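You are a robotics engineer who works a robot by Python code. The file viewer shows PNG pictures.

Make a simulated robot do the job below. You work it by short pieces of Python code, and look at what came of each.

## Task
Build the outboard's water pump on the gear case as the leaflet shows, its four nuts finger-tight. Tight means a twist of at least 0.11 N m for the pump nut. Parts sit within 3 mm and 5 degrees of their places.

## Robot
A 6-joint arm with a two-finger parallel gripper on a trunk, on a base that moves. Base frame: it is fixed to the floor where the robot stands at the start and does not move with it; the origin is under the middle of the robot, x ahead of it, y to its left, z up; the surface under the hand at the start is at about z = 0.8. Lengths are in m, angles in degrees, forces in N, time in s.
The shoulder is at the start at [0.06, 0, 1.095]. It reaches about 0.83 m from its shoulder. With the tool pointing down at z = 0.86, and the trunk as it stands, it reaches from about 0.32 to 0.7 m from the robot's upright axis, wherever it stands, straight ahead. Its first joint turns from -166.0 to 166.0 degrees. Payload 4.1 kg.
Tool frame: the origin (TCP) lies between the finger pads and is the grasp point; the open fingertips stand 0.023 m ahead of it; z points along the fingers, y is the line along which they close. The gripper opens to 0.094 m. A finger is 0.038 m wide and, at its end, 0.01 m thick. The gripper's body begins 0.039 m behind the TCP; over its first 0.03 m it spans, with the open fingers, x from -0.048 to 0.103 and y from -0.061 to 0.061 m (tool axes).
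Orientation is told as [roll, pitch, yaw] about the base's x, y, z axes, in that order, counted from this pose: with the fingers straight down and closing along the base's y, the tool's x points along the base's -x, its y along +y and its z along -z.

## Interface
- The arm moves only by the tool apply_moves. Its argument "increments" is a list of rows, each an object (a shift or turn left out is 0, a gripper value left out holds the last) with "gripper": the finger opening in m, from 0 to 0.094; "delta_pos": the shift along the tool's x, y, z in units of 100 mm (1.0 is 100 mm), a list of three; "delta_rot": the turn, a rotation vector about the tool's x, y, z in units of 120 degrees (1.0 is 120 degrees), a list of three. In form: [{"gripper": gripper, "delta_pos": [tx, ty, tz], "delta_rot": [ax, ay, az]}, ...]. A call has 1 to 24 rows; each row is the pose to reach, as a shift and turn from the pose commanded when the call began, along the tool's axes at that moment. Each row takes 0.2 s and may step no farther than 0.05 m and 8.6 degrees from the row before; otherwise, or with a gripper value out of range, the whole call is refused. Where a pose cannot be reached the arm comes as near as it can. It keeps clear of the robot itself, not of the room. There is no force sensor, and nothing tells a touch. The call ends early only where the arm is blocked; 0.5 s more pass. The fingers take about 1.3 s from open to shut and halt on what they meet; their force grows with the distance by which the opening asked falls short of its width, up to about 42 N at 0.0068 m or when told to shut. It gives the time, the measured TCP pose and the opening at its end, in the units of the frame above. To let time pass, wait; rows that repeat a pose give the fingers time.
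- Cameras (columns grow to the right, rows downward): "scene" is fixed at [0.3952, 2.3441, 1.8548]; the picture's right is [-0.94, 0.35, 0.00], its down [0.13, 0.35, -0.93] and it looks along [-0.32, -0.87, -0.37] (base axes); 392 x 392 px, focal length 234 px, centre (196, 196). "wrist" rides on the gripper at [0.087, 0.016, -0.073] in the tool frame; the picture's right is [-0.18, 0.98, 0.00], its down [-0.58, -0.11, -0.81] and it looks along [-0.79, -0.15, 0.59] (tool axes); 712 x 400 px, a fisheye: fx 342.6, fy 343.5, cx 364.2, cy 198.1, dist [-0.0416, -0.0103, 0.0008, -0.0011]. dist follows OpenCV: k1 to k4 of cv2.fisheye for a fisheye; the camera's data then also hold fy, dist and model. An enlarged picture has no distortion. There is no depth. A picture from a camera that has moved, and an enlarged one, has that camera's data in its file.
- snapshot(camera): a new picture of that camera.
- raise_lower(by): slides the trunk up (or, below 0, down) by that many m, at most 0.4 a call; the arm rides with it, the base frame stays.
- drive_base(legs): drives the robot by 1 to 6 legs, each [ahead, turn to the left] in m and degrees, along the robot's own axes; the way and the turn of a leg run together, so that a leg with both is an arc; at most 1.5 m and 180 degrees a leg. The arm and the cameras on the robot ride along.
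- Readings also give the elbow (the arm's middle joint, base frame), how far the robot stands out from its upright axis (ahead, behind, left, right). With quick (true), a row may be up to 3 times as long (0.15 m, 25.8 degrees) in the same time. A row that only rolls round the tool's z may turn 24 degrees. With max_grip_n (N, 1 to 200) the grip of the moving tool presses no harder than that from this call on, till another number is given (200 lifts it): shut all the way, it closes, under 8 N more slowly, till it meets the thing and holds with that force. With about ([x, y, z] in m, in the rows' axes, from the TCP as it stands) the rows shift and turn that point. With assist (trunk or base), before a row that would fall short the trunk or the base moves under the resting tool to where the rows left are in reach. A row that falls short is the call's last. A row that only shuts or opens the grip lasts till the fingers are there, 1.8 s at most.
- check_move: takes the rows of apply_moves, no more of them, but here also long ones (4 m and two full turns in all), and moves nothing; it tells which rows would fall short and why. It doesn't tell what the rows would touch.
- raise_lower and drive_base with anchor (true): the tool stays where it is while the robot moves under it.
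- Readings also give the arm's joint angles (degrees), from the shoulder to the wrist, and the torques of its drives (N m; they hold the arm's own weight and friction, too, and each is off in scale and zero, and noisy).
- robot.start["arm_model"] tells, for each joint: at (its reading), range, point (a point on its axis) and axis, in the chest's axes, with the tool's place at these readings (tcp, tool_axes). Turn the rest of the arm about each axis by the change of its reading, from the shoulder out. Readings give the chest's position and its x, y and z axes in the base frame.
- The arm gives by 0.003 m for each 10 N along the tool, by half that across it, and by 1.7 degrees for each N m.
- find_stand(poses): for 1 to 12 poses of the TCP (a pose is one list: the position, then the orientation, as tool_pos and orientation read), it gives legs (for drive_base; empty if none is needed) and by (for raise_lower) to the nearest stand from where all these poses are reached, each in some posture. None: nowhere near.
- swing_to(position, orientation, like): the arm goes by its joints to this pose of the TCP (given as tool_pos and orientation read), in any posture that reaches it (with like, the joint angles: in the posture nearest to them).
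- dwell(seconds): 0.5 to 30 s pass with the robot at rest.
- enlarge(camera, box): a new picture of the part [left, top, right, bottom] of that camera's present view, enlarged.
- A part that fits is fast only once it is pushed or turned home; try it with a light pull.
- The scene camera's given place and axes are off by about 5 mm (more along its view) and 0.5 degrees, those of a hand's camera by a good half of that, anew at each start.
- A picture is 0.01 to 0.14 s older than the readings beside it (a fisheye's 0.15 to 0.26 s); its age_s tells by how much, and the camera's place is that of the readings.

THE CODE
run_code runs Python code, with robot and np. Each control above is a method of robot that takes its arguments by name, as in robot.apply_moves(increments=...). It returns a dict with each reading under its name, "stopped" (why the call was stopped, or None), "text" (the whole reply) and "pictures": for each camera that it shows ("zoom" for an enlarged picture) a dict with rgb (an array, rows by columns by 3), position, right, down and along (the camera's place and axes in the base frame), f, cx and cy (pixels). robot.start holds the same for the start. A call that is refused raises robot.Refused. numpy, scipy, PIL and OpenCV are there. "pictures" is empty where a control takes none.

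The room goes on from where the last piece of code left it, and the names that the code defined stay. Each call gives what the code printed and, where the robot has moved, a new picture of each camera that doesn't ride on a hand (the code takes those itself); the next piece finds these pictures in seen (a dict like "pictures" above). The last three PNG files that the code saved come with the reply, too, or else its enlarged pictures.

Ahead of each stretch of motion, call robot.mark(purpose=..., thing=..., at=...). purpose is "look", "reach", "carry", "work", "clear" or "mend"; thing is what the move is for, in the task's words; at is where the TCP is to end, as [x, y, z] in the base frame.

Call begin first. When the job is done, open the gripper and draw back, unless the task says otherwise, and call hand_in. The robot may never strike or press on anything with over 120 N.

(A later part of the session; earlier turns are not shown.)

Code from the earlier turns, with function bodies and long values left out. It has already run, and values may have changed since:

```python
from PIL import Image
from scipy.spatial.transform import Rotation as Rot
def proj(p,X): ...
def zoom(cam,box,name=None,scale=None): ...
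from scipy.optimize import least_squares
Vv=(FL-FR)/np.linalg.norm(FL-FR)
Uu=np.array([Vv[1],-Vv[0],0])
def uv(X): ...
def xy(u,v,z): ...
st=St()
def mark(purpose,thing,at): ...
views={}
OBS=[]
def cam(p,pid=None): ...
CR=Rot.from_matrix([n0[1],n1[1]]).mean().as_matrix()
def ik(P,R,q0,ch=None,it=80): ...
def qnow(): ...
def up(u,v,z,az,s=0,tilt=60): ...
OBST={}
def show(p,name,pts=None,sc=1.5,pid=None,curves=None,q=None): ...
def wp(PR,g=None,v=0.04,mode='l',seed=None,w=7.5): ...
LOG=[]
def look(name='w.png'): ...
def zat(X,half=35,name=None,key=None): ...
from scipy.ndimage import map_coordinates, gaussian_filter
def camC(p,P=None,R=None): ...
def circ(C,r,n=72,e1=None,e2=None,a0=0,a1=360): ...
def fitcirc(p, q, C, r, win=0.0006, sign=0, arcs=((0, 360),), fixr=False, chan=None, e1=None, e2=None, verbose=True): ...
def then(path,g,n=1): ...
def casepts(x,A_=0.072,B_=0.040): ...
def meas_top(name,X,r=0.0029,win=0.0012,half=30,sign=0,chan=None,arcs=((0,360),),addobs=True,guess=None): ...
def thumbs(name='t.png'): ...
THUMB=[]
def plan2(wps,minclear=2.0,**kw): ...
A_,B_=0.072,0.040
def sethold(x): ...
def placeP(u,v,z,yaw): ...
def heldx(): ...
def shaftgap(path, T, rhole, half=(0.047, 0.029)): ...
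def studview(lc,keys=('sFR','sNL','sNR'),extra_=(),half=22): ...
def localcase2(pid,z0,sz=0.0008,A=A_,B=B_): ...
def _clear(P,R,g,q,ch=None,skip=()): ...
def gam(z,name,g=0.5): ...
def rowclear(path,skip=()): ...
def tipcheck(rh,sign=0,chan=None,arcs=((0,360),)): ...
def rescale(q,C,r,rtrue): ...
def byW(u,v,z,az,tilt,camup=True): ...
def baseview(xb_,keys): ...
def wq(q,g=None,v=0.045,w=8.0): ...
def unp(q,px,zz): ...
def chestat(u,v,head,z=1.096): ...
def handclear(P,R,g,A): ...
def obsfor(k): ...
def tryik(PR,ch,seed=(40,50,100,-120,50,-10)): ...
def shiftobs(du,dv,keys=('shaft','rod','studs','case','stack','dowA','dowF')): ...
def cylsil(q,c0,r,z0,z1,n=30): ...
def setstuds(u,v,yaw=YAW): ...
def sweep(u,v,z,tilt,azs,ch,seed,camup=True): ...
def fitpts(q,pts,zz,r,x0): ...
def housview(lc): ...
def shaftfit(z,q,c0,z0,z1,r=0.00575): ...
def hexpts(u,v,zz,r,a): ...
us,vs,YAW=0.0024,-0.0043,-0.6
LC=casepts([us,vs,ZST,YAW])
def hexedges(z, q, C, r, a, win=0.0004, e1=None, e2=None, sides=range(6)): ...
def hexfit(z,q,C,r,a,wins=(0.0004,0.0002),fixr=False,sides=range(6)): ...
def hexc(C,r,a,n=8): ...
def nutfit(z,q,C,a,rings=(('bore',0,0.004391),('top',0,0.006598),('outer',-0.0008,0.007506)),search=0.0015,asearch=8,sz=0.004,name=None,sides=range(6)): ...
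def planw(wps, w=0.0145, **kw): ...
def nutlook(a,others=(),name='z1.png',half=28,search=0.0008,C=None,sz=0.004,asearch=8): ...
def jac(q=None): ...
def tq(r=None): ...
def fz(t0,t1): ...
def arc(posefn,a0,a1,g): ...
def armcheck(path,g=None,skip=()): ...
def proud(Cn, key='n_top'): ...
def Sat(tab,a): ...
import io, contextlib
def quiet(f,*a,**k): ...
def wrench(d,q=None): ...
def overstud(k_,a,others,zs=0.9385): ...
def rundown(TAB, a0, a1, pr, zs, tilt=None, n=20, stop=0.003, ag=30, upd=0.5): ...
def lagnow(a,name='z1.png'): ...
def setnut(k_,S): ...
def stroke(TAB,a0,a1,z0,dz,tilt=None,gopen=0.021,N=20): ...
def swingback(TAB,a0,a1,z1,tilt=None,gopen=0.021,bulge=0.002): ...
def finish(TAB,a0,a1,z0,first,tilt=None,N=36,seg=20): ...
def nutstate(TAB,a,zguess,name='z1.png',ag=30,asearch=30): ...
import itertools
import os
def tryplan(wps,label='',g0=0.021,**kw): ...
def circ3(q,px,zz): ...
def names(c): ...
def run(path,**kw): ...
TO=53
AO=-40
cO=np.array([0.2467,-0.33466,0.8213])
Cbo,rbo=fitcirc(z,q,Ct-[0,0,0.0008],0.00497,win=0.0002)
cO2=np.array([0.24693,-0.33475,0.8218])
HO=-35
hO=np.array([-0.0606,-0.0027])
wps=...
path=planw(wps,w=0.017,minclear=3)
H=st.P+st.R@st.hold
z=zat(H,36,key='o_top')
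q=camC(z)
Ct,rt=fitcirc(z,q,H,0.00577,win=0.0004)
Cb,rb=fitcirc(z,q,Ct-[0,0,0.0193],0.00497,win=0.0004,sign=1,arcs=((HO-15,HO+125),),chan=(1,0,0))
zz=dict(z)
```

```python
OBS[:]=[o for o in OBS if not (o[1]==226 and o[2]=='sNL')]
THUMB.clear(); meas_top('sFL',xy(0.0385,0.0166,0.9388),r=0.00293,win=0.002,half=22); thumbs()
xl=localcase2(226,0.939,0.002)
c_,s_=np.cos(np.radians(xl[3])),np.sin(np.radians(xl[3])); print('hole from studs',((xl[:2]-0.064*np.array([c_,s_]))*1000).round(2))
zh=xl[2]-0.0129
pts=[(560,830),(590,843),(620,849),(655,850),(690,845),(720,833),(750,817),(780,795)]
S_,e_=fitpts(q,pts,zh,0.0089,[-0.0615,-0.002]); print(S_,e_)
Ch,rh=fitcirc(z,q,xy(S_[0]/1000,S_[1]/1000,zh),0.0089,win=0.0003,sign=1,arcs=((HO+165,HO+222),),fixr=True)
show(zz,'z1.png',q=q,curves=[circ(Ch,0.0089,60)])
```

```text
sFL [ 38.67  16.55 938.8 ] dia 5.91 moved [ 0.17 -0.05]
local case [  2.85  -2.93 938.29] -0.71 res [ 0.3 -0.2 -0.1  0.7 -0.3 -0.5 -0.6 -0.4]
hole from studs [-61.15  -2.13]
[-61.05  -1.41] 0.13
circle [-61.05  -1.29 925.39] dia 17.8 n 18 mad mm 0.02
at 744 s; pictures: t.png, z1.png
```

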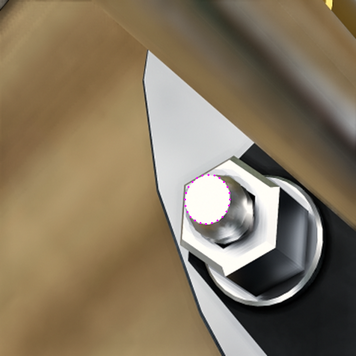

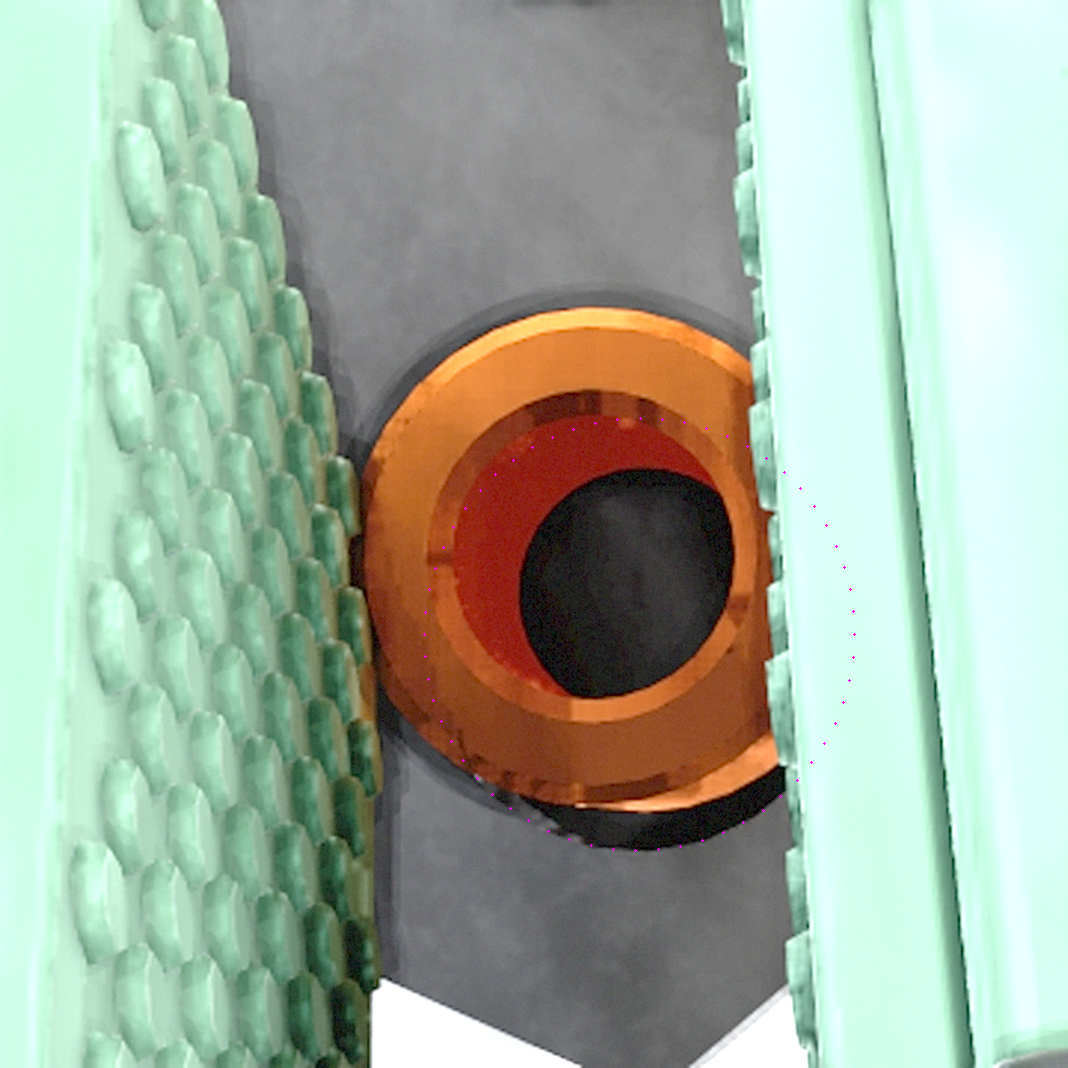

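```python
sethold(np.r_[uv(Ct),HO,0,0]); st.boxskip=('hous',); hO=np.array([-0.0611,-0.0014]); t0=tq()
path=planw([wp(placeP(hO[0],hO[1],0.9485,HO),v=0.002),wp(placeP(hO[0],hO[1],0.9422,HO),v=0.0025)],w=0.017)
mark('carry','orange grommet',path[-1][0]); r=run(path); print('fz',fz(t0,tq()))
def gromlook():
    look('w.png'); H=st.P+st.R@st.hold; z=zat(H,36,key='o_top'); q=camC(z)
    Ct,rt=fitcirc(z,q,H,0.00577,win=0.0004); Cb,rb=fitcirc(z,q,Ct-[0,0,0.0193],0.00497,win=0.0004,sign=1,arcs=((HO-15,HO+125),),chan=(1,0,0))
    THUMB.clear()
    for kk in ('sNR','sFR','sFL'): quiet(meas_top,kk,xy(*(uv(LC[kk])[:2]+[0.0,0.001]),0.9388),r=0.00293,win=0.0025,half=22)
    xl=localcase2(st.pid,0.939,0.004); print('grommet top over housing mm',round((Ct[2]-(xl[2]-0.0129))*1000,1),'from shaft',((uv(Ct)[:2]-xl[:2])*1000).round(2))
    zz=dict(z); zz['rgb']=(np.clip(z['rgb']/120.,0,1)**0.55*255).astype(np.uint8)
    show(zz,'z1.png',q=q,curves=[circ(Ct,rt,48),circ(Cb,rb,48)]); return Ct,xl
Ct,xl=gromlook()
```

```text
6 rows; end q [-29.  25. 131. -80.  53. -31.] range [-29.  23. 131. -80.  53. -32.] [-29.  25. 131. -79.  54. -31.]
  clear [('tip', 'hous', 8.8, 5), ('tip', 'sNL', 12.4, 2), ('part', 'sNL', 15.2, 2), ('finger', 'hous', 22.2, 5), ('block', 'hous', 43.2, 5)]
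t 745.4 uv [-0.068   0.0028  0.9638] err mm [-1.4  0.4 -0.7] deg [ 0.09 -0.3   0.46] w 0.0161 stop None
  q [-29.1, 24.6, 0.0, 131.5, -80.5, 53.2, -29.7] tq [-0.35, -12.89, 0.09, -4.25, -0.48, 0.84, 0.02] chest [0.0531, -0.0918, 1.0953]
fz -0.18793299327183294
pid 227 cam-based tool minus cmd mm [-1.4 -0.8 -0.4] deg [-0.01 -0.24  0.42]
circle [-61.1  -1.4 942.2] dia 11.56 n 119 mad mm 0.012
circle [-61.11  -1.44 922.9 ] dia 9.91 n 47 mad mm 0.009
local case [  2.68  -3.25 938.12] -0.76 res [ 0.3 -0.2 -0.   0.7 -0.3 -0.4 -0.8 -0.2]
grommet top over housing mm 17.0 from shaft [-63.77   1.85]
at 745 s; pictures: scene, w.png, z1.png
```

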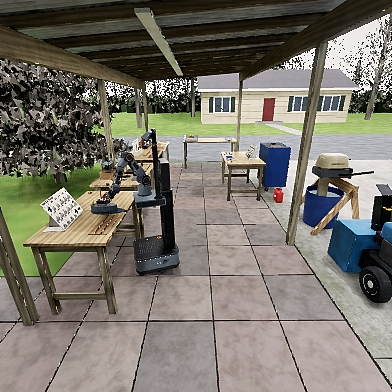

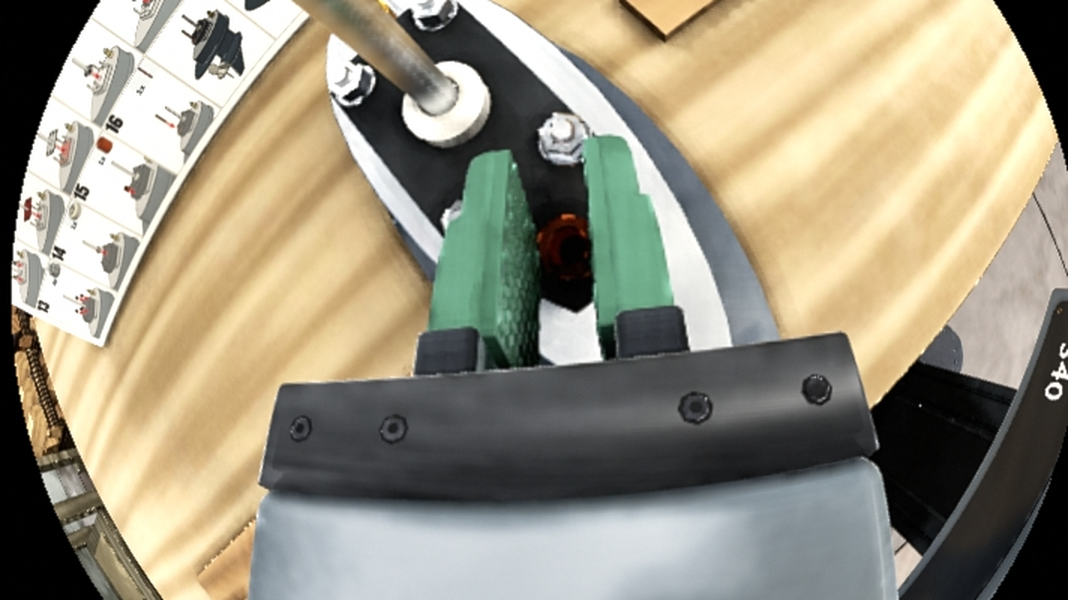

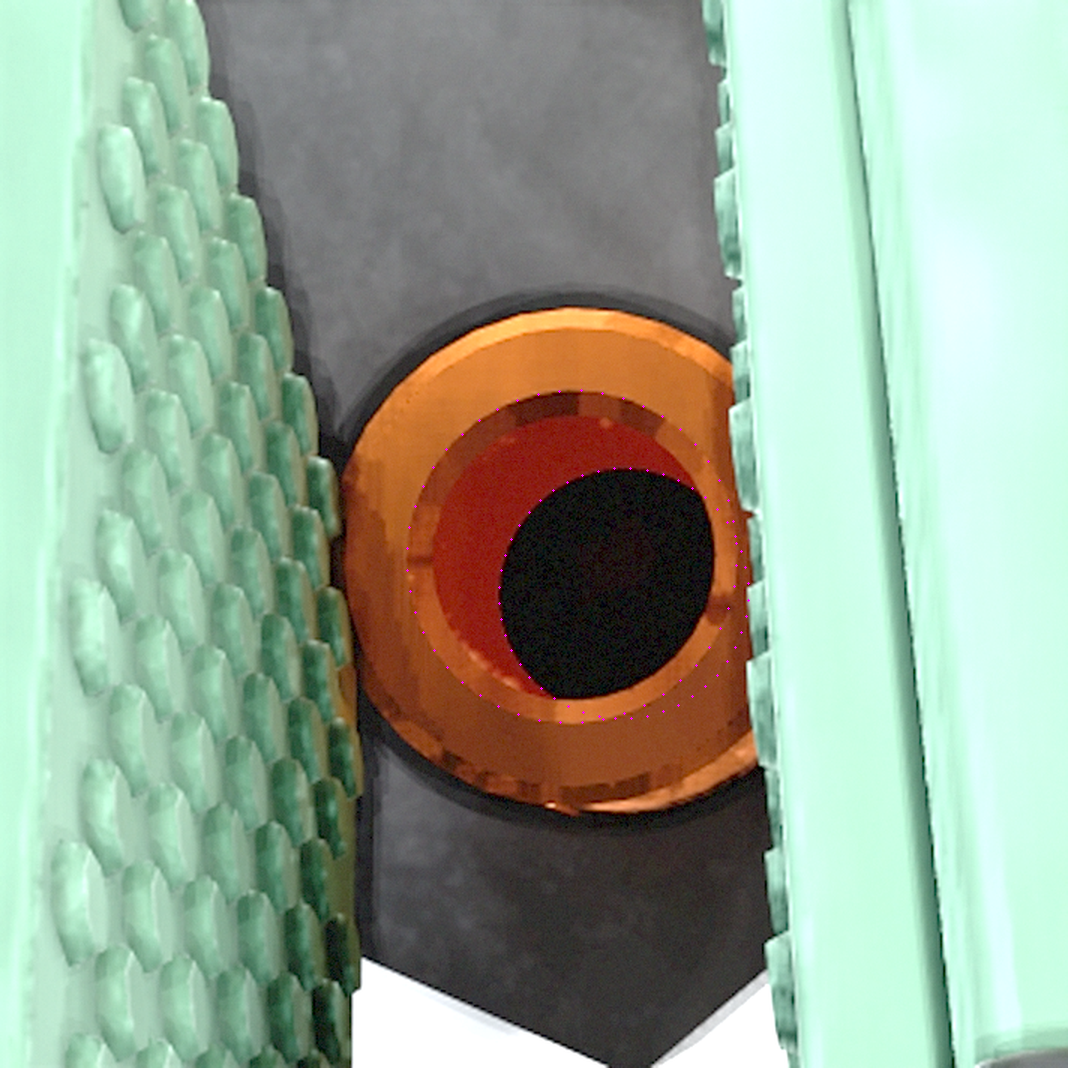

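```python
path=planw([wp(placeP(hO[0],hO[1],0.9316,HO),v=0.003)],w=0.017,minclear=-2.5)
mark('work','orange grommet',path[-1][0]); r=run(path); print('fz',fz(t0,tq()))
Ct,xl=gromlook()
```

```text
6 rows; end q [-29.  27. 131. -81.  53. -28.] range [-29.  25. 131. -81.  53. -30.] [-29.  27. 131. -80.  53. -28.]
  clear [('tip', 'hous', -1.2, 5), ('finger', 'hous', 11.7, 5), ('part', 'sNL', 15.2, 0), ('block', 'hous', 34.4, 5), ('bump', 'hous', 44.9, 5)]
t 746.7 uv [-0.0689  0.0022  0.9583] err mm [-2.3 -0.1  4.4] deg [-0.24 -0.53  0.36] w 0.0161 stop None
  q [-29.4, 26.0, 0.0, 131.3, -81.3, 53.5, -28.0] tq [-1.5, -6.64, 0.12, -1.63, 0.51, -1.53, 0.08] chest [0.0529, -0.0918, 1.0947]
fz 17.32166612210745
pid 228 cam-based tool minus cmd mm [-0.5 -0.1  4.8] deg [-0.27 -0.5   0.32]
circle [-61.08  -1.4  931.6 ] dia 11.55 n 115 mad mm 0.015
circle [-61.12  -1.43 912.3 ] dia 9.93 n 47 mad mm 0.011
local case [  2.35  -3.71 936.5 ] -1.24 res [  5.7  -3.    0.3  12.8  -6.4 -10.1  -3.2  -0.6]
grommet top over housing mm 8.0 from shaft [-63.44   2.3 ]
at 747 s; pictures: scene, w.png, z1.png
```

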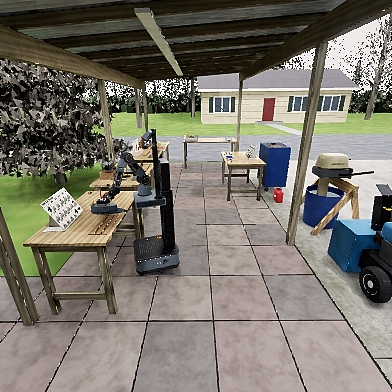

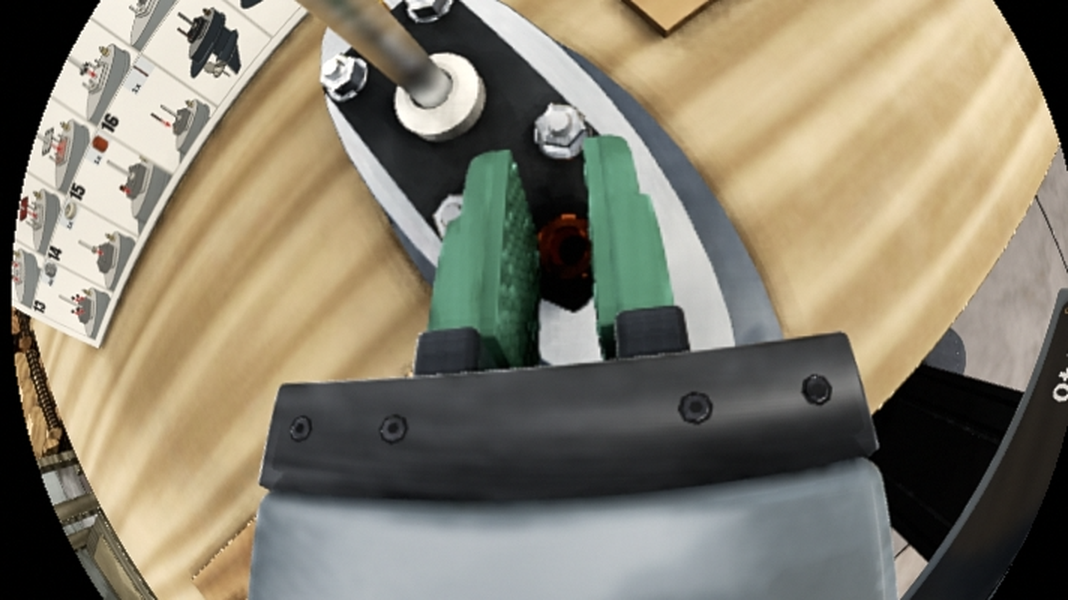

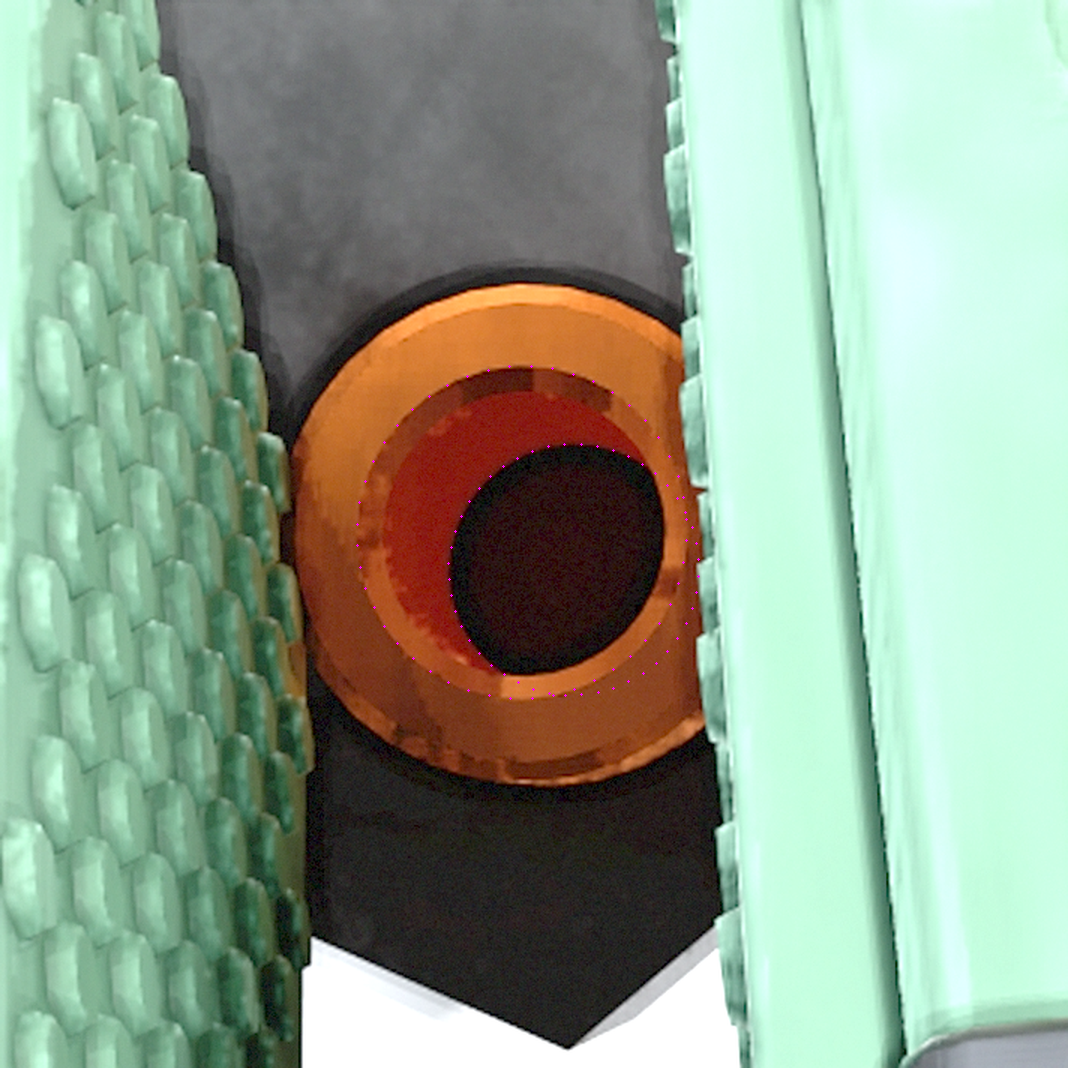

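```python
def studsz(zs,keys=('sNR','sFR','sFL'),off=(0.0,0.001)):
    OBS[:]=[o for o in OBS if o[1]!=st.pid]; THUMB.clear()
    for kk in keys: meas_top(kk,xy(*(uv(LC[kk])[:2]+off),zs),r=0.00293,win=0.002,half=22)
    thumbs(); return localcase2(st.pid,zs,0.004)
xl=studsz(0.9335,('sNR','sFL'))
print('grommet top over housing mm',round((Ct[2]-(xl[2]-0.0129))*1000,1))
zoom('scene',[104,197,112,205],'s.png',2);
```

```text
sNR [-32.98 -23.01 933.5 ] dia 5.92 moved [ 0.83 -0.09]
sFL [ 39.26  16.03 933.5 ] dia 5.91 moved [ 0.65 -0.29]
local case [  3.39  -3.48 933.08] -0.66 res [ 0.  -0.1 -0.   0.1 -0.3 -0.1]
grommet top over housing mm 11.4
at 747 s; pictures: t.png, s.png
```

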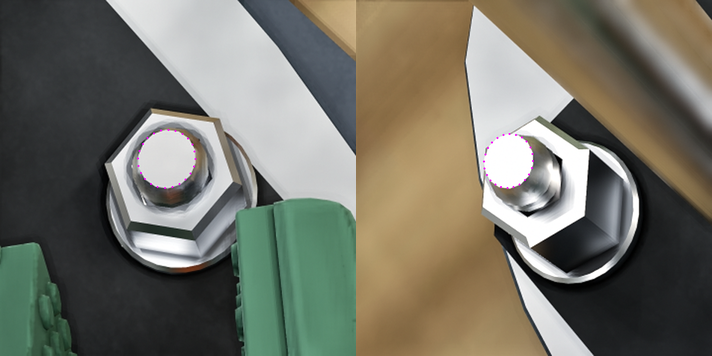

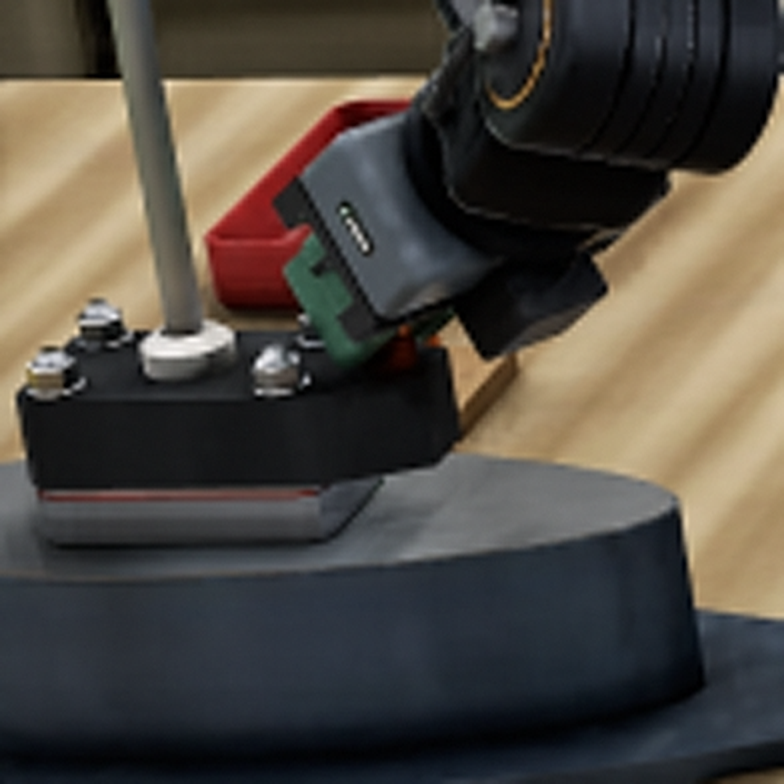

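```python
import json,glob
fs=sorted(glob.glob('pics/*_zoom.json'),key=lambda f:int(os.path.basename(f).split('_')[0]))
for f in fs[-45:-25]:
    j=json.load(open(f)); im=np.array(Image.open(f.replace('.json','.png'))); print(f,np.round(j['position'],3),round(j['f']),im.reshape(-1,3).mean(0).round(0))
print([k_ for k_ in views if 'hous' in k_ or k_.startswith('hv')])
```

```text
pics/1100_zoom.json [ 0.541 -0.03   1.072] 2656 [62. 77. 69.]
pics/1103_zoom.json [ 0.501 -0.056  1.072] 2656 [59. 76. 68.]
pics/1106_zoom.json [ 0.54  -0.031  1.072] 2656 [64. 79. 71.]
pics/1109_zoom.json [ 0.501 -0.058  1.071] 2656 [57. 74. 66.]
pics/1112_zoom.json [ 0.54  -0.029  1.071] 2656 [60. 74. 67.]
pics/1116_zoom.json [ 0.502 -0.057  1.071] 2656 [56. 72. 65.]
pics/1119_zoom.json [ 0.515 -0.03   1.071] 2656 [64. 94. 77.]
pics/1122_zoom.json [ 0.523 -0.028  1.071] 2656 [ 69. 100.  83.]
pics/1125_zoom.json [ 0.53  -0.027  1.072] 2656 [64. 91. 76.]
pics/1128_zoom.json [ 0.539 -0.028  1.071] 2656 [ 74. 102.  87.]
pics/1130_zoom.json [ 0.539 -0.028  1.071] 2656 [101. 109. 100.]
pics/1133_zoom.json [ 0.538 -0.029  1.072] 2656 [60. 74. 67.]
pics/1136_zoom.json [ 0.749 -0.342  0.973] 2656 [153. 136. 108.]
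pics/1138_zoom.json [ 0.749 -0.342  0.973] 1202 [196. 165. 119.]
pics/1141_zoom.json [ 0.752 -0.344  0.942] 2656 [115. 114.  93.]
pics/1145_zoom.json [ 0.522 -0.089  1.211] 2656 [105. 111. 100.]
pics/1146_zoom.json [ 0.522 -0.089  1.211] 2656 [117. 128. 118.]
pics/1150_zoom.json [ 0.522 -0.088  1.07 ] 2350 [68. 83. 75.]
pics/1151_zoom.json [ 0.522 -0.088  1.07 ] 2656 [95. 97. 81.]
pics/1152_zoom.json [ 0.522 -0.088  1.07 ] 2656 [169. 167. 152.]
['hous_pre', 'hous_top', 'hv_aR', 'hv_c', 'hv_aL']
at 747 s; pictures: none, as the robot has not moved
```

```python
j=json.load(open('pics/1130_zoom.json')); im=np.array(Image.open('pics/1130_zoom.png').convert('RGB')); print({k_:v for k_,v in j.items()})
g_=gaussian_filter(im.astype(float),(1.2,1.2,0)); zz=dict(rgb=(np.clip(g_/28,0,1)*255).astype(np.uint8))
Image.fromarray(zz['rgb'][200:480,210:570]).resize((1080,840),Image.LANCZOS).save('a.png')
qj={k_:(np.array(v) if isinstance(v,list) else v) for k_,v in j.items()}; zj=dict(qj,rgb=im)
C,r_=circ3(qj,[(352,590),(410,445),(590,356),(750,412),(828,580)],0.9262); C,r_=fitcirc(zj,qj,C,r_,win=0.0004,sign=1,arcs=((-126-95,-126+95),))
ds=np.arange(0.006,0.0161,0.0005); t=np.radians(np.arange(-126-50,-126+30,2.)); D=np.outer(np.cos(t),Uu)+np.outer(np.sin(t),Vv)
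for d in ds:
    px=proj(qj,C-[0,0,d]+r_*D)-0.5; print(round(d*1000,1),map_coordinates(g_.mean(2),[px[:,1],px[:,0]],order=1).mean().round(2),end=' | ')
p=zoom('wrist',[85,45,165,125],'z1.png'); p=zoom('wrist',[110,0,180,70],'z2.png')
```

```text
{'position': [0.5386, -0.0282, 1.0713], 'right': [-0.4842, 0.8623, -0.1479], 'down': [0.8745, 0.4829, -0.0472], 'along': [0.0307, -0.1522, -0.9879], 'f': 2656.1, 'cx': 94.2, 'cy': 1216.2, 'age_s': 0.183}
circle [-64.53   1.61 926.2 ] dia 17.54 n 62 mad mm 0.022
6.0 4.94 | 6.5 4.75 | 7.0 4.65 | 7.5 4.5 | 8.0 4.15 | 8.5 3.44 | 9.0 2.59 | 9.5 1.83 | 10.0 1.3 | 10.5 1.22 | 11.0 1.3 | 11.5 1.73 | 12.0 2.43 | 12.5 3.18 | 13.0 3.59 | 13.5 3.52 | 14.0 3.36 | 14.5 4.77 | 15.0 9.11 | 15.5 21.08 | 16.0 54.89 |
at 747 s; pictures: a.png, z1.png, z2.png
```

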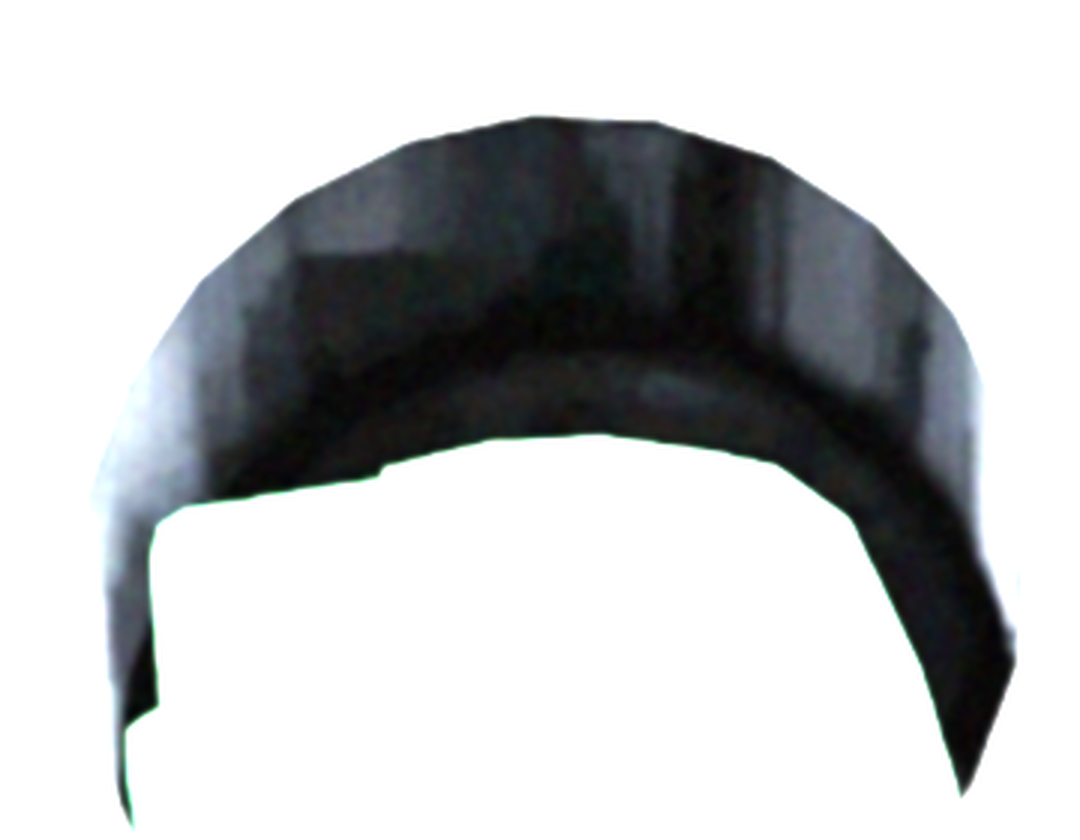

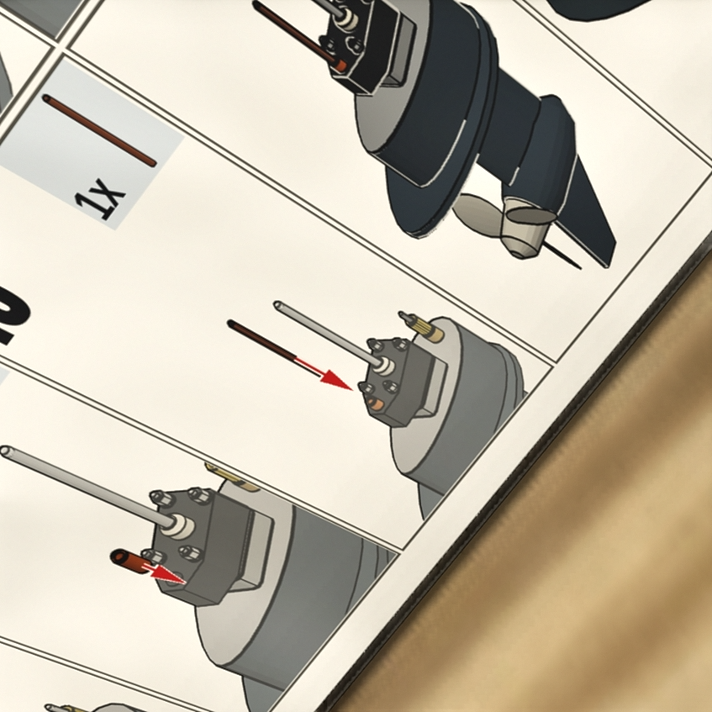

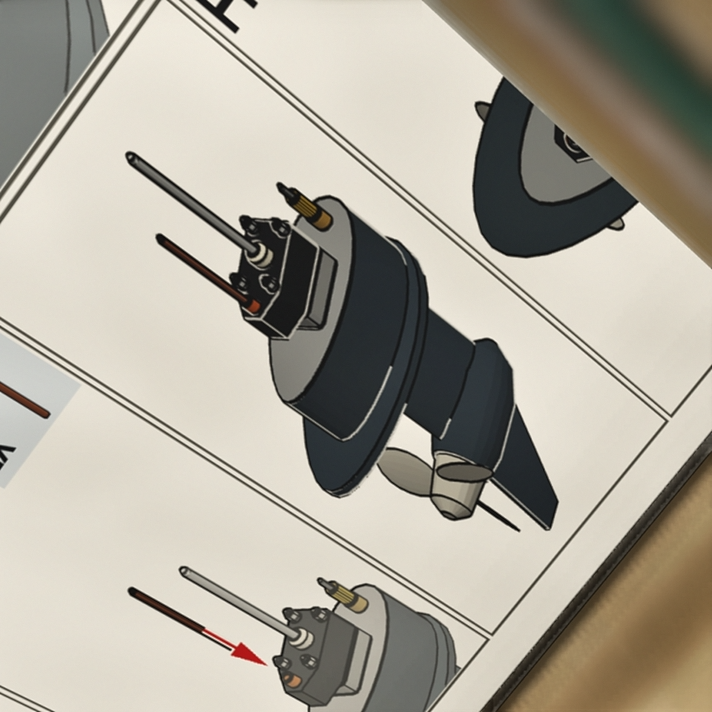

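```python
pA=zoom('wrist',[115,80,141,106],'z1.png'); pB=zoom('wrist',[118,10,148,40],'z2.png')
print(pA['rgb'].shape,pA['f'],pB['f'])
Image.fromarray(pA['rgb']).resize((1068,1068),Image.LANCZOS).save('z1.png'); Image.fromarray(pB['rgb']).resize((1068,1068),Image.LANCZOS).save('z2.png')
```

```text
(712, 712, 3) 2656.1 2656.1
at 747 s; pictures: z1.png, z2.png
```

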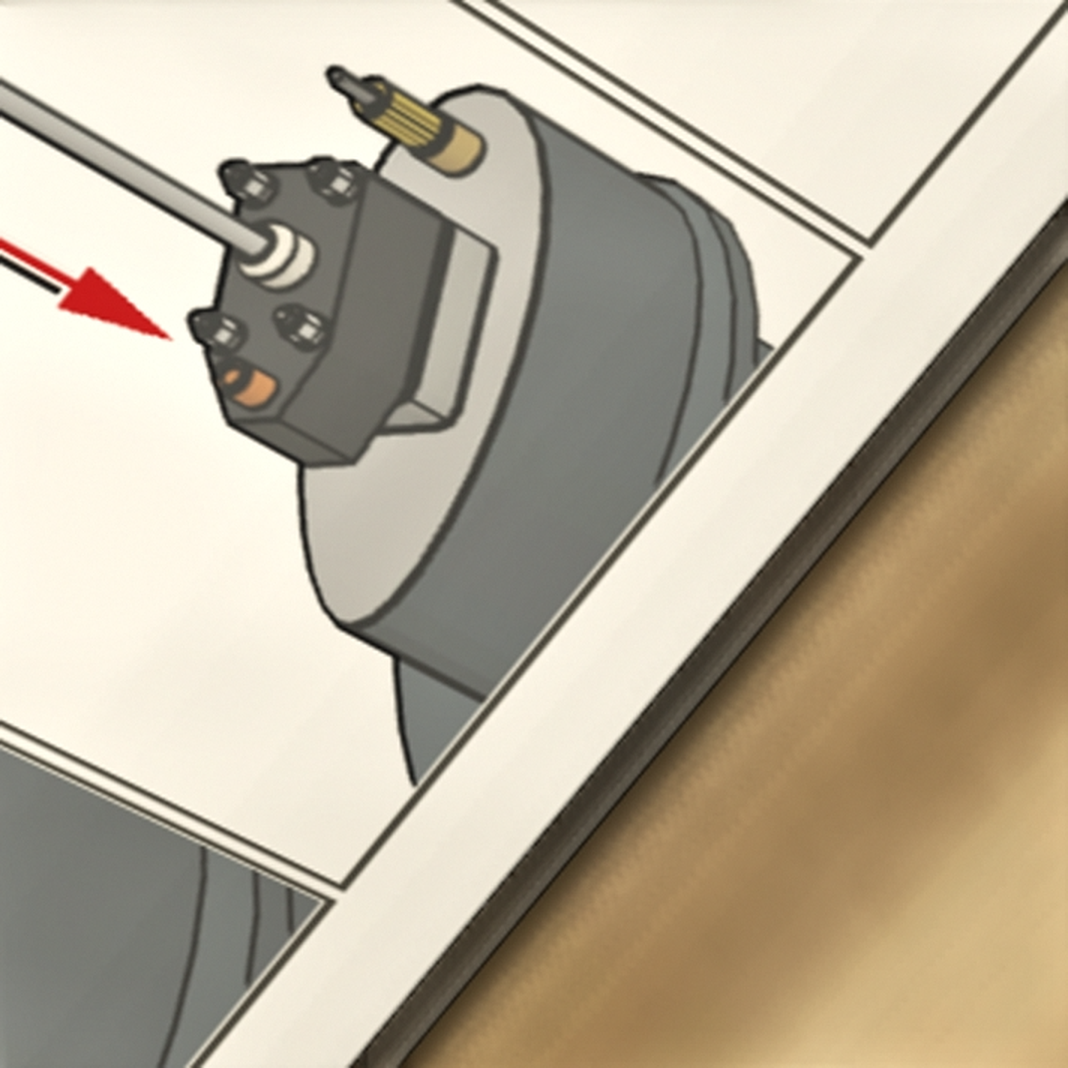

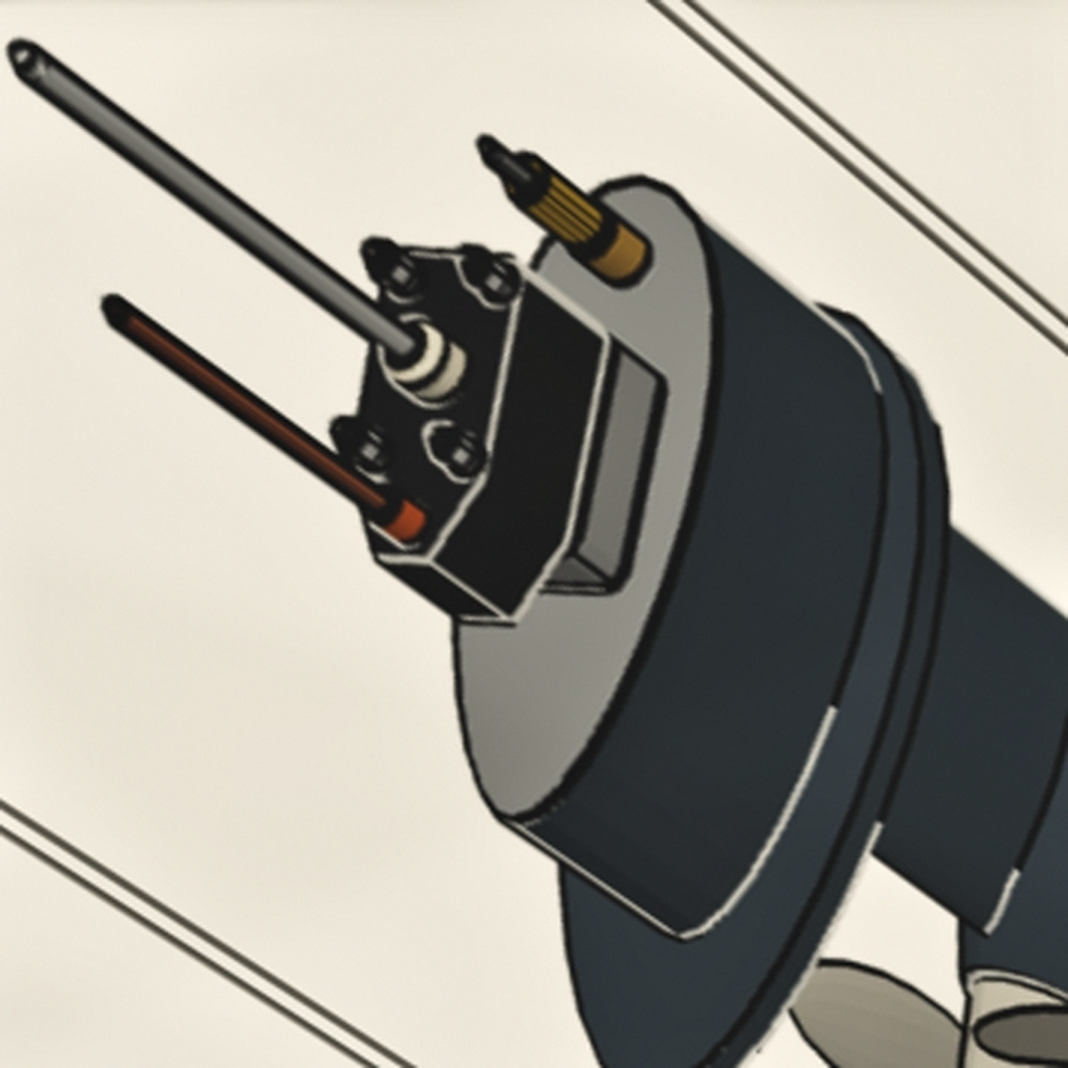

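```python
def protr(pid,useR=True):
    L=[l for l in LOG if l['pid']==pid][0]; Rk=L['cR']@CR.T; Rm=Rot.from_matrix([Rk,L['Rm']]).mean().as_matrix() if useR else L['Rc']
    G=L['Pc']+L['Rc']@st.hold; Pm=G-Rm@st.hold
    ob=[o for o in OBS if o[1]==pid and o[2] in('sNR','sNL','sFR','sFL')]
    f=lambda x:np.concatenate([(proj(camC(o[0],Pm,Rm),casepts(x,A_,B_)[o[2]])-[o[3],o[4]]) for o in ob]+[[(x[3]-YAW)/0.3]])
    s=least_squares(f,[us,vs,0.936,YAW],x_scale=[1e-3,1e-3,1e-3,1]); x=s.x
    print(pid,len(ob),'studs z',round(x[2]*1000,2),'yaw',x[3].round(2),'top over housing',round((G[2]-x[2]+0.0129)*1000,2),'from shaft',((uv(G)[:2]-x[:2])*1000).round(2),'res',abs(s.fun).max().round(1),'tool z',L['Pm'][2],Pm[2].round(4))
for pid in (226,227,228):
    protr(pid,False); protr(pid,True)
img=pA['rgb'].astype(float)
def prof(p0,p1,n=200):
    t=np.linspace(0,1,n); X=(np.outer(1-t,p0)+np.outer(t,p1))*712/1068-0.5
    return t*np.linalg.norm(np.subtract(p1,p0)),np.stack([map_coordinates(img[...,c_],[X[:,1],X[:,0]],order=1) for c_ in range(3)],-1)
d=np.array([80,43])/np.hypot(80,43)
for nm,c0 in (('grommet',np.array([232,376.])),('ring',np.array([262,243.]))):
    s_,I=prof(c0-20*d,c0+70*d,46); print(nm,[(int(a-20),int(b[0]),int(b[2])) for a,b in zip(s_,I)])
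```

```text
226 3 studs z 938.29 yaw -0.72 top over housing 25.61 from shaft [-63.44   0.23] res 0.7 tool z 0.9712 0.9733
226 3 studs z 938.49 yaw -0.46 top over housing 25.41 from shaft [-63.42  -0.09] res 0.5 tool z 0.9712 0.9733
227 3 studs z 938.12 yaw -0.76 top over housing 16.98 from shaft [-63.78   1.85] res 0.6 tool z 0.9638 0.9645
227 3 studs z 938.69 yaw -0.39 top over housing 16.41 from shaft [-63.68   1.32] res 0.7 tool z 0.9638 0.9645
228 2 studs z 933.08 yaw -0.66 top over housing 11.42 from shaft [-64.49   2.08] res 0.2 tool z 0.9583 0.9539
228 2 studs z 934.33 yaw -0.46 top over housing 10.17 from shaft [-64.2    1.66] res 0.5 tool z 0.9583 0.9539
grommet [(-20, 60, 54), (-18, 72, 65), (-16, 77, 70), (-14, 79, 71), (-12, 76, 69), (-10, 74, 66), (-8, 85, 68), (-6, 115, 78), (-4, 159, 92), (-2, 196, 106), (0, 210, 112), (2, 193, 104), (3, 158, 93), (6, 116, 78), (7, 88, 70), (10, 79, 70), (11, 77, 70), (13, 76, 68), (15, 84, 67), (17, 111, 75), (20, 148, 85), (21, 187, 100), (24, 208, 108), (26, 212, 107), (27, 210, 103), (29, 211, 103), (32, 211, 103), (33, 211, 103), (35, 212, 104), (37, 206, 105), (40, 190, 103), (41, 149, 89), (43, 102, 71), (46, 80, 66), (47, 85, 76), (49, 101, 91), (51, 113, 102), (54, 114, 103), (55, 105, 95), (57, 94, 85), (60, 80, 71), (61, 78, 70), (63, 88, 79), (65, 102, 91), (68, 109, 98), (69, 110, 100)]
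ring [(-20, 206, 187), (-18, 209, 190), (-16, 209, 190), (-14, 207, 189), (-12, 209, 190), (-10, 209, 191), (-8, 208, 189), (-6, 210, 190), (-4, 212, 193), (-2, 211, 193), (0, 211, 193), (2, 193, 177), (3, 145, 132), (6, 103, 92), (7, 78, 70), (10, 74, 65), (11, 89, 76), (13, 137, 118), (15, 209, 184), (17, 250, 221), (20, 252, 223), (21, 253, 223), (24, 253, 223), (26, 244, 216), (27, 206, 181), (29, 143, 125), (32, 86, 74), (33, 84, 72), (35, 143, 125), (37, 203, 177), (40, 227, 199), (41, 232, 203), (43, 231, 203), (46, 234, 205), (47, 231, 203), (49, 222, 195), (51, 187, 164), (54, 126, 109), (55, 84, 73), (57, 81, 73), (60, 95, 86), (61, 110, 98), (63, 116, 104), (65, 117, 106), (68, 116, 105), (69, 117, 106)]
at 747 s; pictures: none, as the robot has not moved
```

```python
cT=np.array([0.029,-0.2637,0.909]); st.box=None
OBST['grommet']=[(*xy(-0.0612+0.005*np.cos(t),-0.0017+0.005*np.sin(t),0.9325),0.0037) for t in np.arange(0,6.28,0.52)]
for tl in (50,55):
    for a in (-10,-20,-30,-40,-50,-60):
        P,R=up(cT[0],cT[1],0.828,a,0,tl); q_,e=ik(P,R,np.array([20,45,125,-120,45,-20.]),None,200); print('pick',tl,a,q_.round(0),round(e*1000,1),_clear(P,R,0.03,q_,None,())[:4])
    for a in (-20,-35,-50):
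        P,R=up(hO[0],hO[1],0.9155+0.028,a,0,tl); q_,e=ik(P,R,np.array([-20,25,130,-100,50,-25.]),None,200); print('place',tl,a,q_.round(0),round(e*1000,1),_clear(P,R,0.026,q_,None,())[:3])
p=zat(xy(0.029,-0.2637,0.81),45,name='z1.png') if proj(cam(st.W),xy(0.029,-0.2637,0.81))[1]>0 else None
```

```text
pick 50 -10 [  32.   42.  133. -164.   44.    1.] 85.1 [(10.0, 'finger', 'tube'), (10.0, 'tip', 'tube'), (13.7, 'body', 'tube'), (14.6, 'block', 'tube')]
pick 50 -20 [  28.   42.  131. -164.   43.   -2.] 19.7 [(10.0, 'finger', 'tube'), (10.0, 'tip', 'tube'), (13.7, 'body', 'tube'), (14.6, 'block', 'tube')]
pick 50 -30 [  23.   43.  129. -152.   43.   -5.] 0.0 [(9.9, 'finger', 'tube'), (9.9, 'tip', 'tube'), (13.7, 'body', 'tube'), (14.5, 'block', 'tube')]
pick 50 -40 [  20.   43.  127. -136.   43.   -9.] 0.0 [(9.9, 'finger', 'tube'), (9.9, 'tip', 'tube'), (13.7, 'body', 'tube'), (14.5, 'block', 'tube')]
pick 50 -50 [  17.   44.  124. -120.   43.  -14.] 0.0 [(9.9, 'finger', 'tube'), (9.9, 'tip', 'tube'), (13.7, 'body', 'tube'), (14.5, 'block', 'tube')]
pick 50 -60 [  15.   46.  119. -104.   45.  -19.] 0.0 [(9.9, 'finger', 'tube'), (9.9, 'tip', 'tube'), (13.6, 'body', 'tube'), (14.5, 'block', 'tube')]
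place 50 -20 [-26.  18. 138. -94.  43. -32.] 0.0 [(9.8, 'tip', 'grommet'), (26.2, 'finger', 'grommet'), (50.9, 'block', 'grommet')]
place 50 -35 [-28.  22. 131. -77.  51. -35.] 0.0 [(9.7, 'tip', 'grommet'), (26.2, 'finger', 'grommet'), (51.1, 'block', 'grommet')]
place 50 -50 [-28.  26. 123. -63.  59. -36.] 0.0 [(9.3, 'tip', 'sNL'), (26.3, 'finger', 'grommet'), (51.0, 'block', 'grommet')]
pick 55 -10 [  32.   44.  134. -164.   53.    0.] 87.9 [(10.0, 'finger', 'tube'), (10.0, 'tip', 'tube'), (18.4, 'block', 'tube'), (20.2, 'body', 'tube')]
pick 55 -20 [  27.   44.  132. -164.   52.   -1.] 21.8 [(10.0, 'finger', 'tube'), (10.0, 'tip', 'tube'), (18.4, 'block', 'tube'), (20.2, 'body', 'tube')]
pick 55 -30 [  23.   45.  131. -153.   51.   -3.] 0.0 [(9.9, 'finger', 'tube'), (9.9, 'tip', 'tube'), (18.4, 'block', 'tube'), (20.2, 'body', 'tube')]
pick 55 -40 [  18.   45.  128. -137.   50.   -6.] 0.0 [(9.9, 'finger', 'tube'), (9.9, 'tip', 'tube'), (18.3, 'block', 'tube'), (20.1, 'body', 'tube')]
pick 55 -50 [  15.   46.  124. -121.   49.  -10.] 0.0 [(9.9, 'finger', 'tube'), (9.9, 'tip', 'tube'), (18.3, 'block', 'tube'), (20.1, 'body', 'tube')]
pick 55 -60 [  13.   48.  119. -106.   50.  -15.] 0.0 [(9.9, 'finger', 'tube'), (9.9, 'tip', 'tube'), (18.3, 'block', 'tube'), (20.1, 'body', 'tube')]
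place 55 -20 [-28.  20. 139. -98.  49. -26.] 0.0 [(9.8, 'tip', 'grommet'), (25.5, 'finger', 'grommet'), (49.7, 'block', 'hous')]
place 55 -35 [-30.  24. 131. -80.  56. -30.] 0.0 [(9.7, 'tip', 'grommet'), (25.5, 'finger', 'grommet'), (50.2, 'block', 'grommet')]
place 55 -50 [-30.  28. 123. -65.  63. -32.] 0.0 [(9.3, 'tip', 'sNL'), (25.6, 'finger', 'grommet'), (49.7, 'block', 'hous')]
at 747 s; pictures: none, as the robot has not moved
```

```python
TT=55; AT_=-45
Pn,Rn=placeP(hO[0],hO[1],0.9362,HO)
for via in ((-0.05,-0.07,0.965,-38),(-0.045,-0.09,0.96,-42)):
  for via2 in ((-0.005,-0.215,0.885,-45),(-0.008,-0.225,0.90,-45)):
    wps=[wp((Pn+[0,0,0.024],Rn),g=0.028,v=0.012),wp(up(*via,0,54),v=0.03),wp(up(*via2,0,TT),v=0.035,mode='j'),wp(up(cT[0],cT[1],0.838,AT_,0.028,TT),v=0.022)]
    buf=io.StringIO()
    with contextlib.redirect_stdout(buf): path=plan2(wps,start=(Pn,Rn,0.028,qnow()),minclear=-100,skip=('grommet',))
    print(via,via2,buf.getvalue().replace('\n',' '))
```

```text
(-0.05, -0.07, 0.965, -38) (-0.005, -0.215, 0.885, -45) 14 rows; end q [  13.   43.  130. -126.   51.   -7.] range [ -29.   18.  130. -126.   49.  -34.] [ 13.  43. 137. -79.  54.  -7.]   clear [('tip', 'sNL', 5.4, 0), ('tip', 'tube', 10.3, 13), ('finger', 'hous', 20.1, 0), ('tip', 'sNR', 22.4, 3), ('finger', 'tube', 23.0, 13)] 
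(-0.05, -0.07, 0.965, -38) (-0.008, -0.225, 0.9, -45) 15 rows; end q [  13.   43.  130. -126.   51.   -7.] range [ -29.   18.  130. -126.   48.  -34.] [ 13.  43. 137. -79.  54.  -7.]   clear [('tip', 'sNL', 5.3, 0), ('tip', 'tube', 10.3, 14), ('finger', 'hous', 19.9, 0), ('finger', 'tube', 23.0, 14), ('tip', 'sNR', 23.3, 3)] 
(-0.045, -0.09, 0.96, -42) (-0.005, -0.215, 0.885, -45) 14 rows; end q [  13.   43.  130. -126.   51.   -7.] range [ -29.   19.  130. -126.   49.  -33.] [ 13.  43. 137. -78.  54.  -7.]   clear [('tip', 'sNL', 5.4, 0), ('tip', 'tube', 10.3, 13), ('tip', 'sNR', 19.4, 3), ('finger', 'hous', 20.1, 0), ('finger', 'tube', 23.0, 13)] 
(-0.045, -0.09, 0.96, -42) (-0.008, -0.225, 0.9, -45) 15 rows; end q [  13.   43.  130. -126.   51.   -7.] range [ -29.   18.  130. -126.   48.  -33.] [ 13.  43. 137. -78.  54.  -7.]   clear [('tip', 'sNL', 5.3, 0), ('tip', 'tube', 10.3, 14), ('finger', 'hous', 19.9, 0), ('tip', 'sNR', 20.8, 3), ('finger', 'tube', 23.0, 14)]
at 747 s; pictures: none, as the robot has not moved
```

```python
rd0=np.array(st.last['tool_pos'])
path=[(*placeP(hO[0]+0.0003,hO[1]-0.0002,zz,HO),st.g) for zz in (0.9298,0.9282)]
mark('work','orange grommet',path[-1][0]); r=run(path); print('fz',fz(t0,tq()),'moved',((np.array(st.last['tool_pos'])-rd0)*1000).round(1))
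look('w.png'); H=st.P+st.R@st.hold; z=zat(H,36,key='o_top'); q=camC(z)
Ct,rt=fitcirc(z,q,H,0.00577,win=0.0004); print('in hand',((st.R.T@(Ct-st.P)-st.hold)*1000).round(2))
xl=studsz(0.9302,('sNR','sFL')); protr(st.pid)
```

```text
t 747.4 uv [-0.069   0.0024  0.9581] err mm [-2.7  0.2  7.6] deg [-0.56 -0.76  0.16] w 0.0161 stop None
  q [-29.6, 26.3, 0.0, 131.2, -81.6, 53.9, -27.6] tq [-2.22, -2.05, 0.3, 0.79, 1.25, -3.37, 0.14] chest [0.0521, -0.0926, 1.0951]
fz 30.766804404452703 moved [-0.1  0.2 -0.2]
pid 229 cam-based tool minus cmd mm [-3.  -0.   8.3] deg [-0.53 -0.83  0.23]
circle [-60.76  -1.65 928.2 ] dia 11.54 n 116 mad mm 0.016
in hand [0.04 0.02 0.05]
sNR [-32.74 -23.25 930.2 ] dia 5.9 moved [ 1.07 -0.33]
sFL [ 39.02  15.73 930.2 ] dia 5.87 moved [ 0.41 -0.6 ]
local case [  3.85  -3.75 929.01] -0.55 res [-0.   0.   0.  -0.   0.3 -0.3]
229 2 studs z 930.98 yaw -0.55 top over housing 10.12 from shaft [-64.21   1.86] res 0.2 tool z 0.9581 0.9504
at 747 s; pictures: scene, w.png, t.png
```

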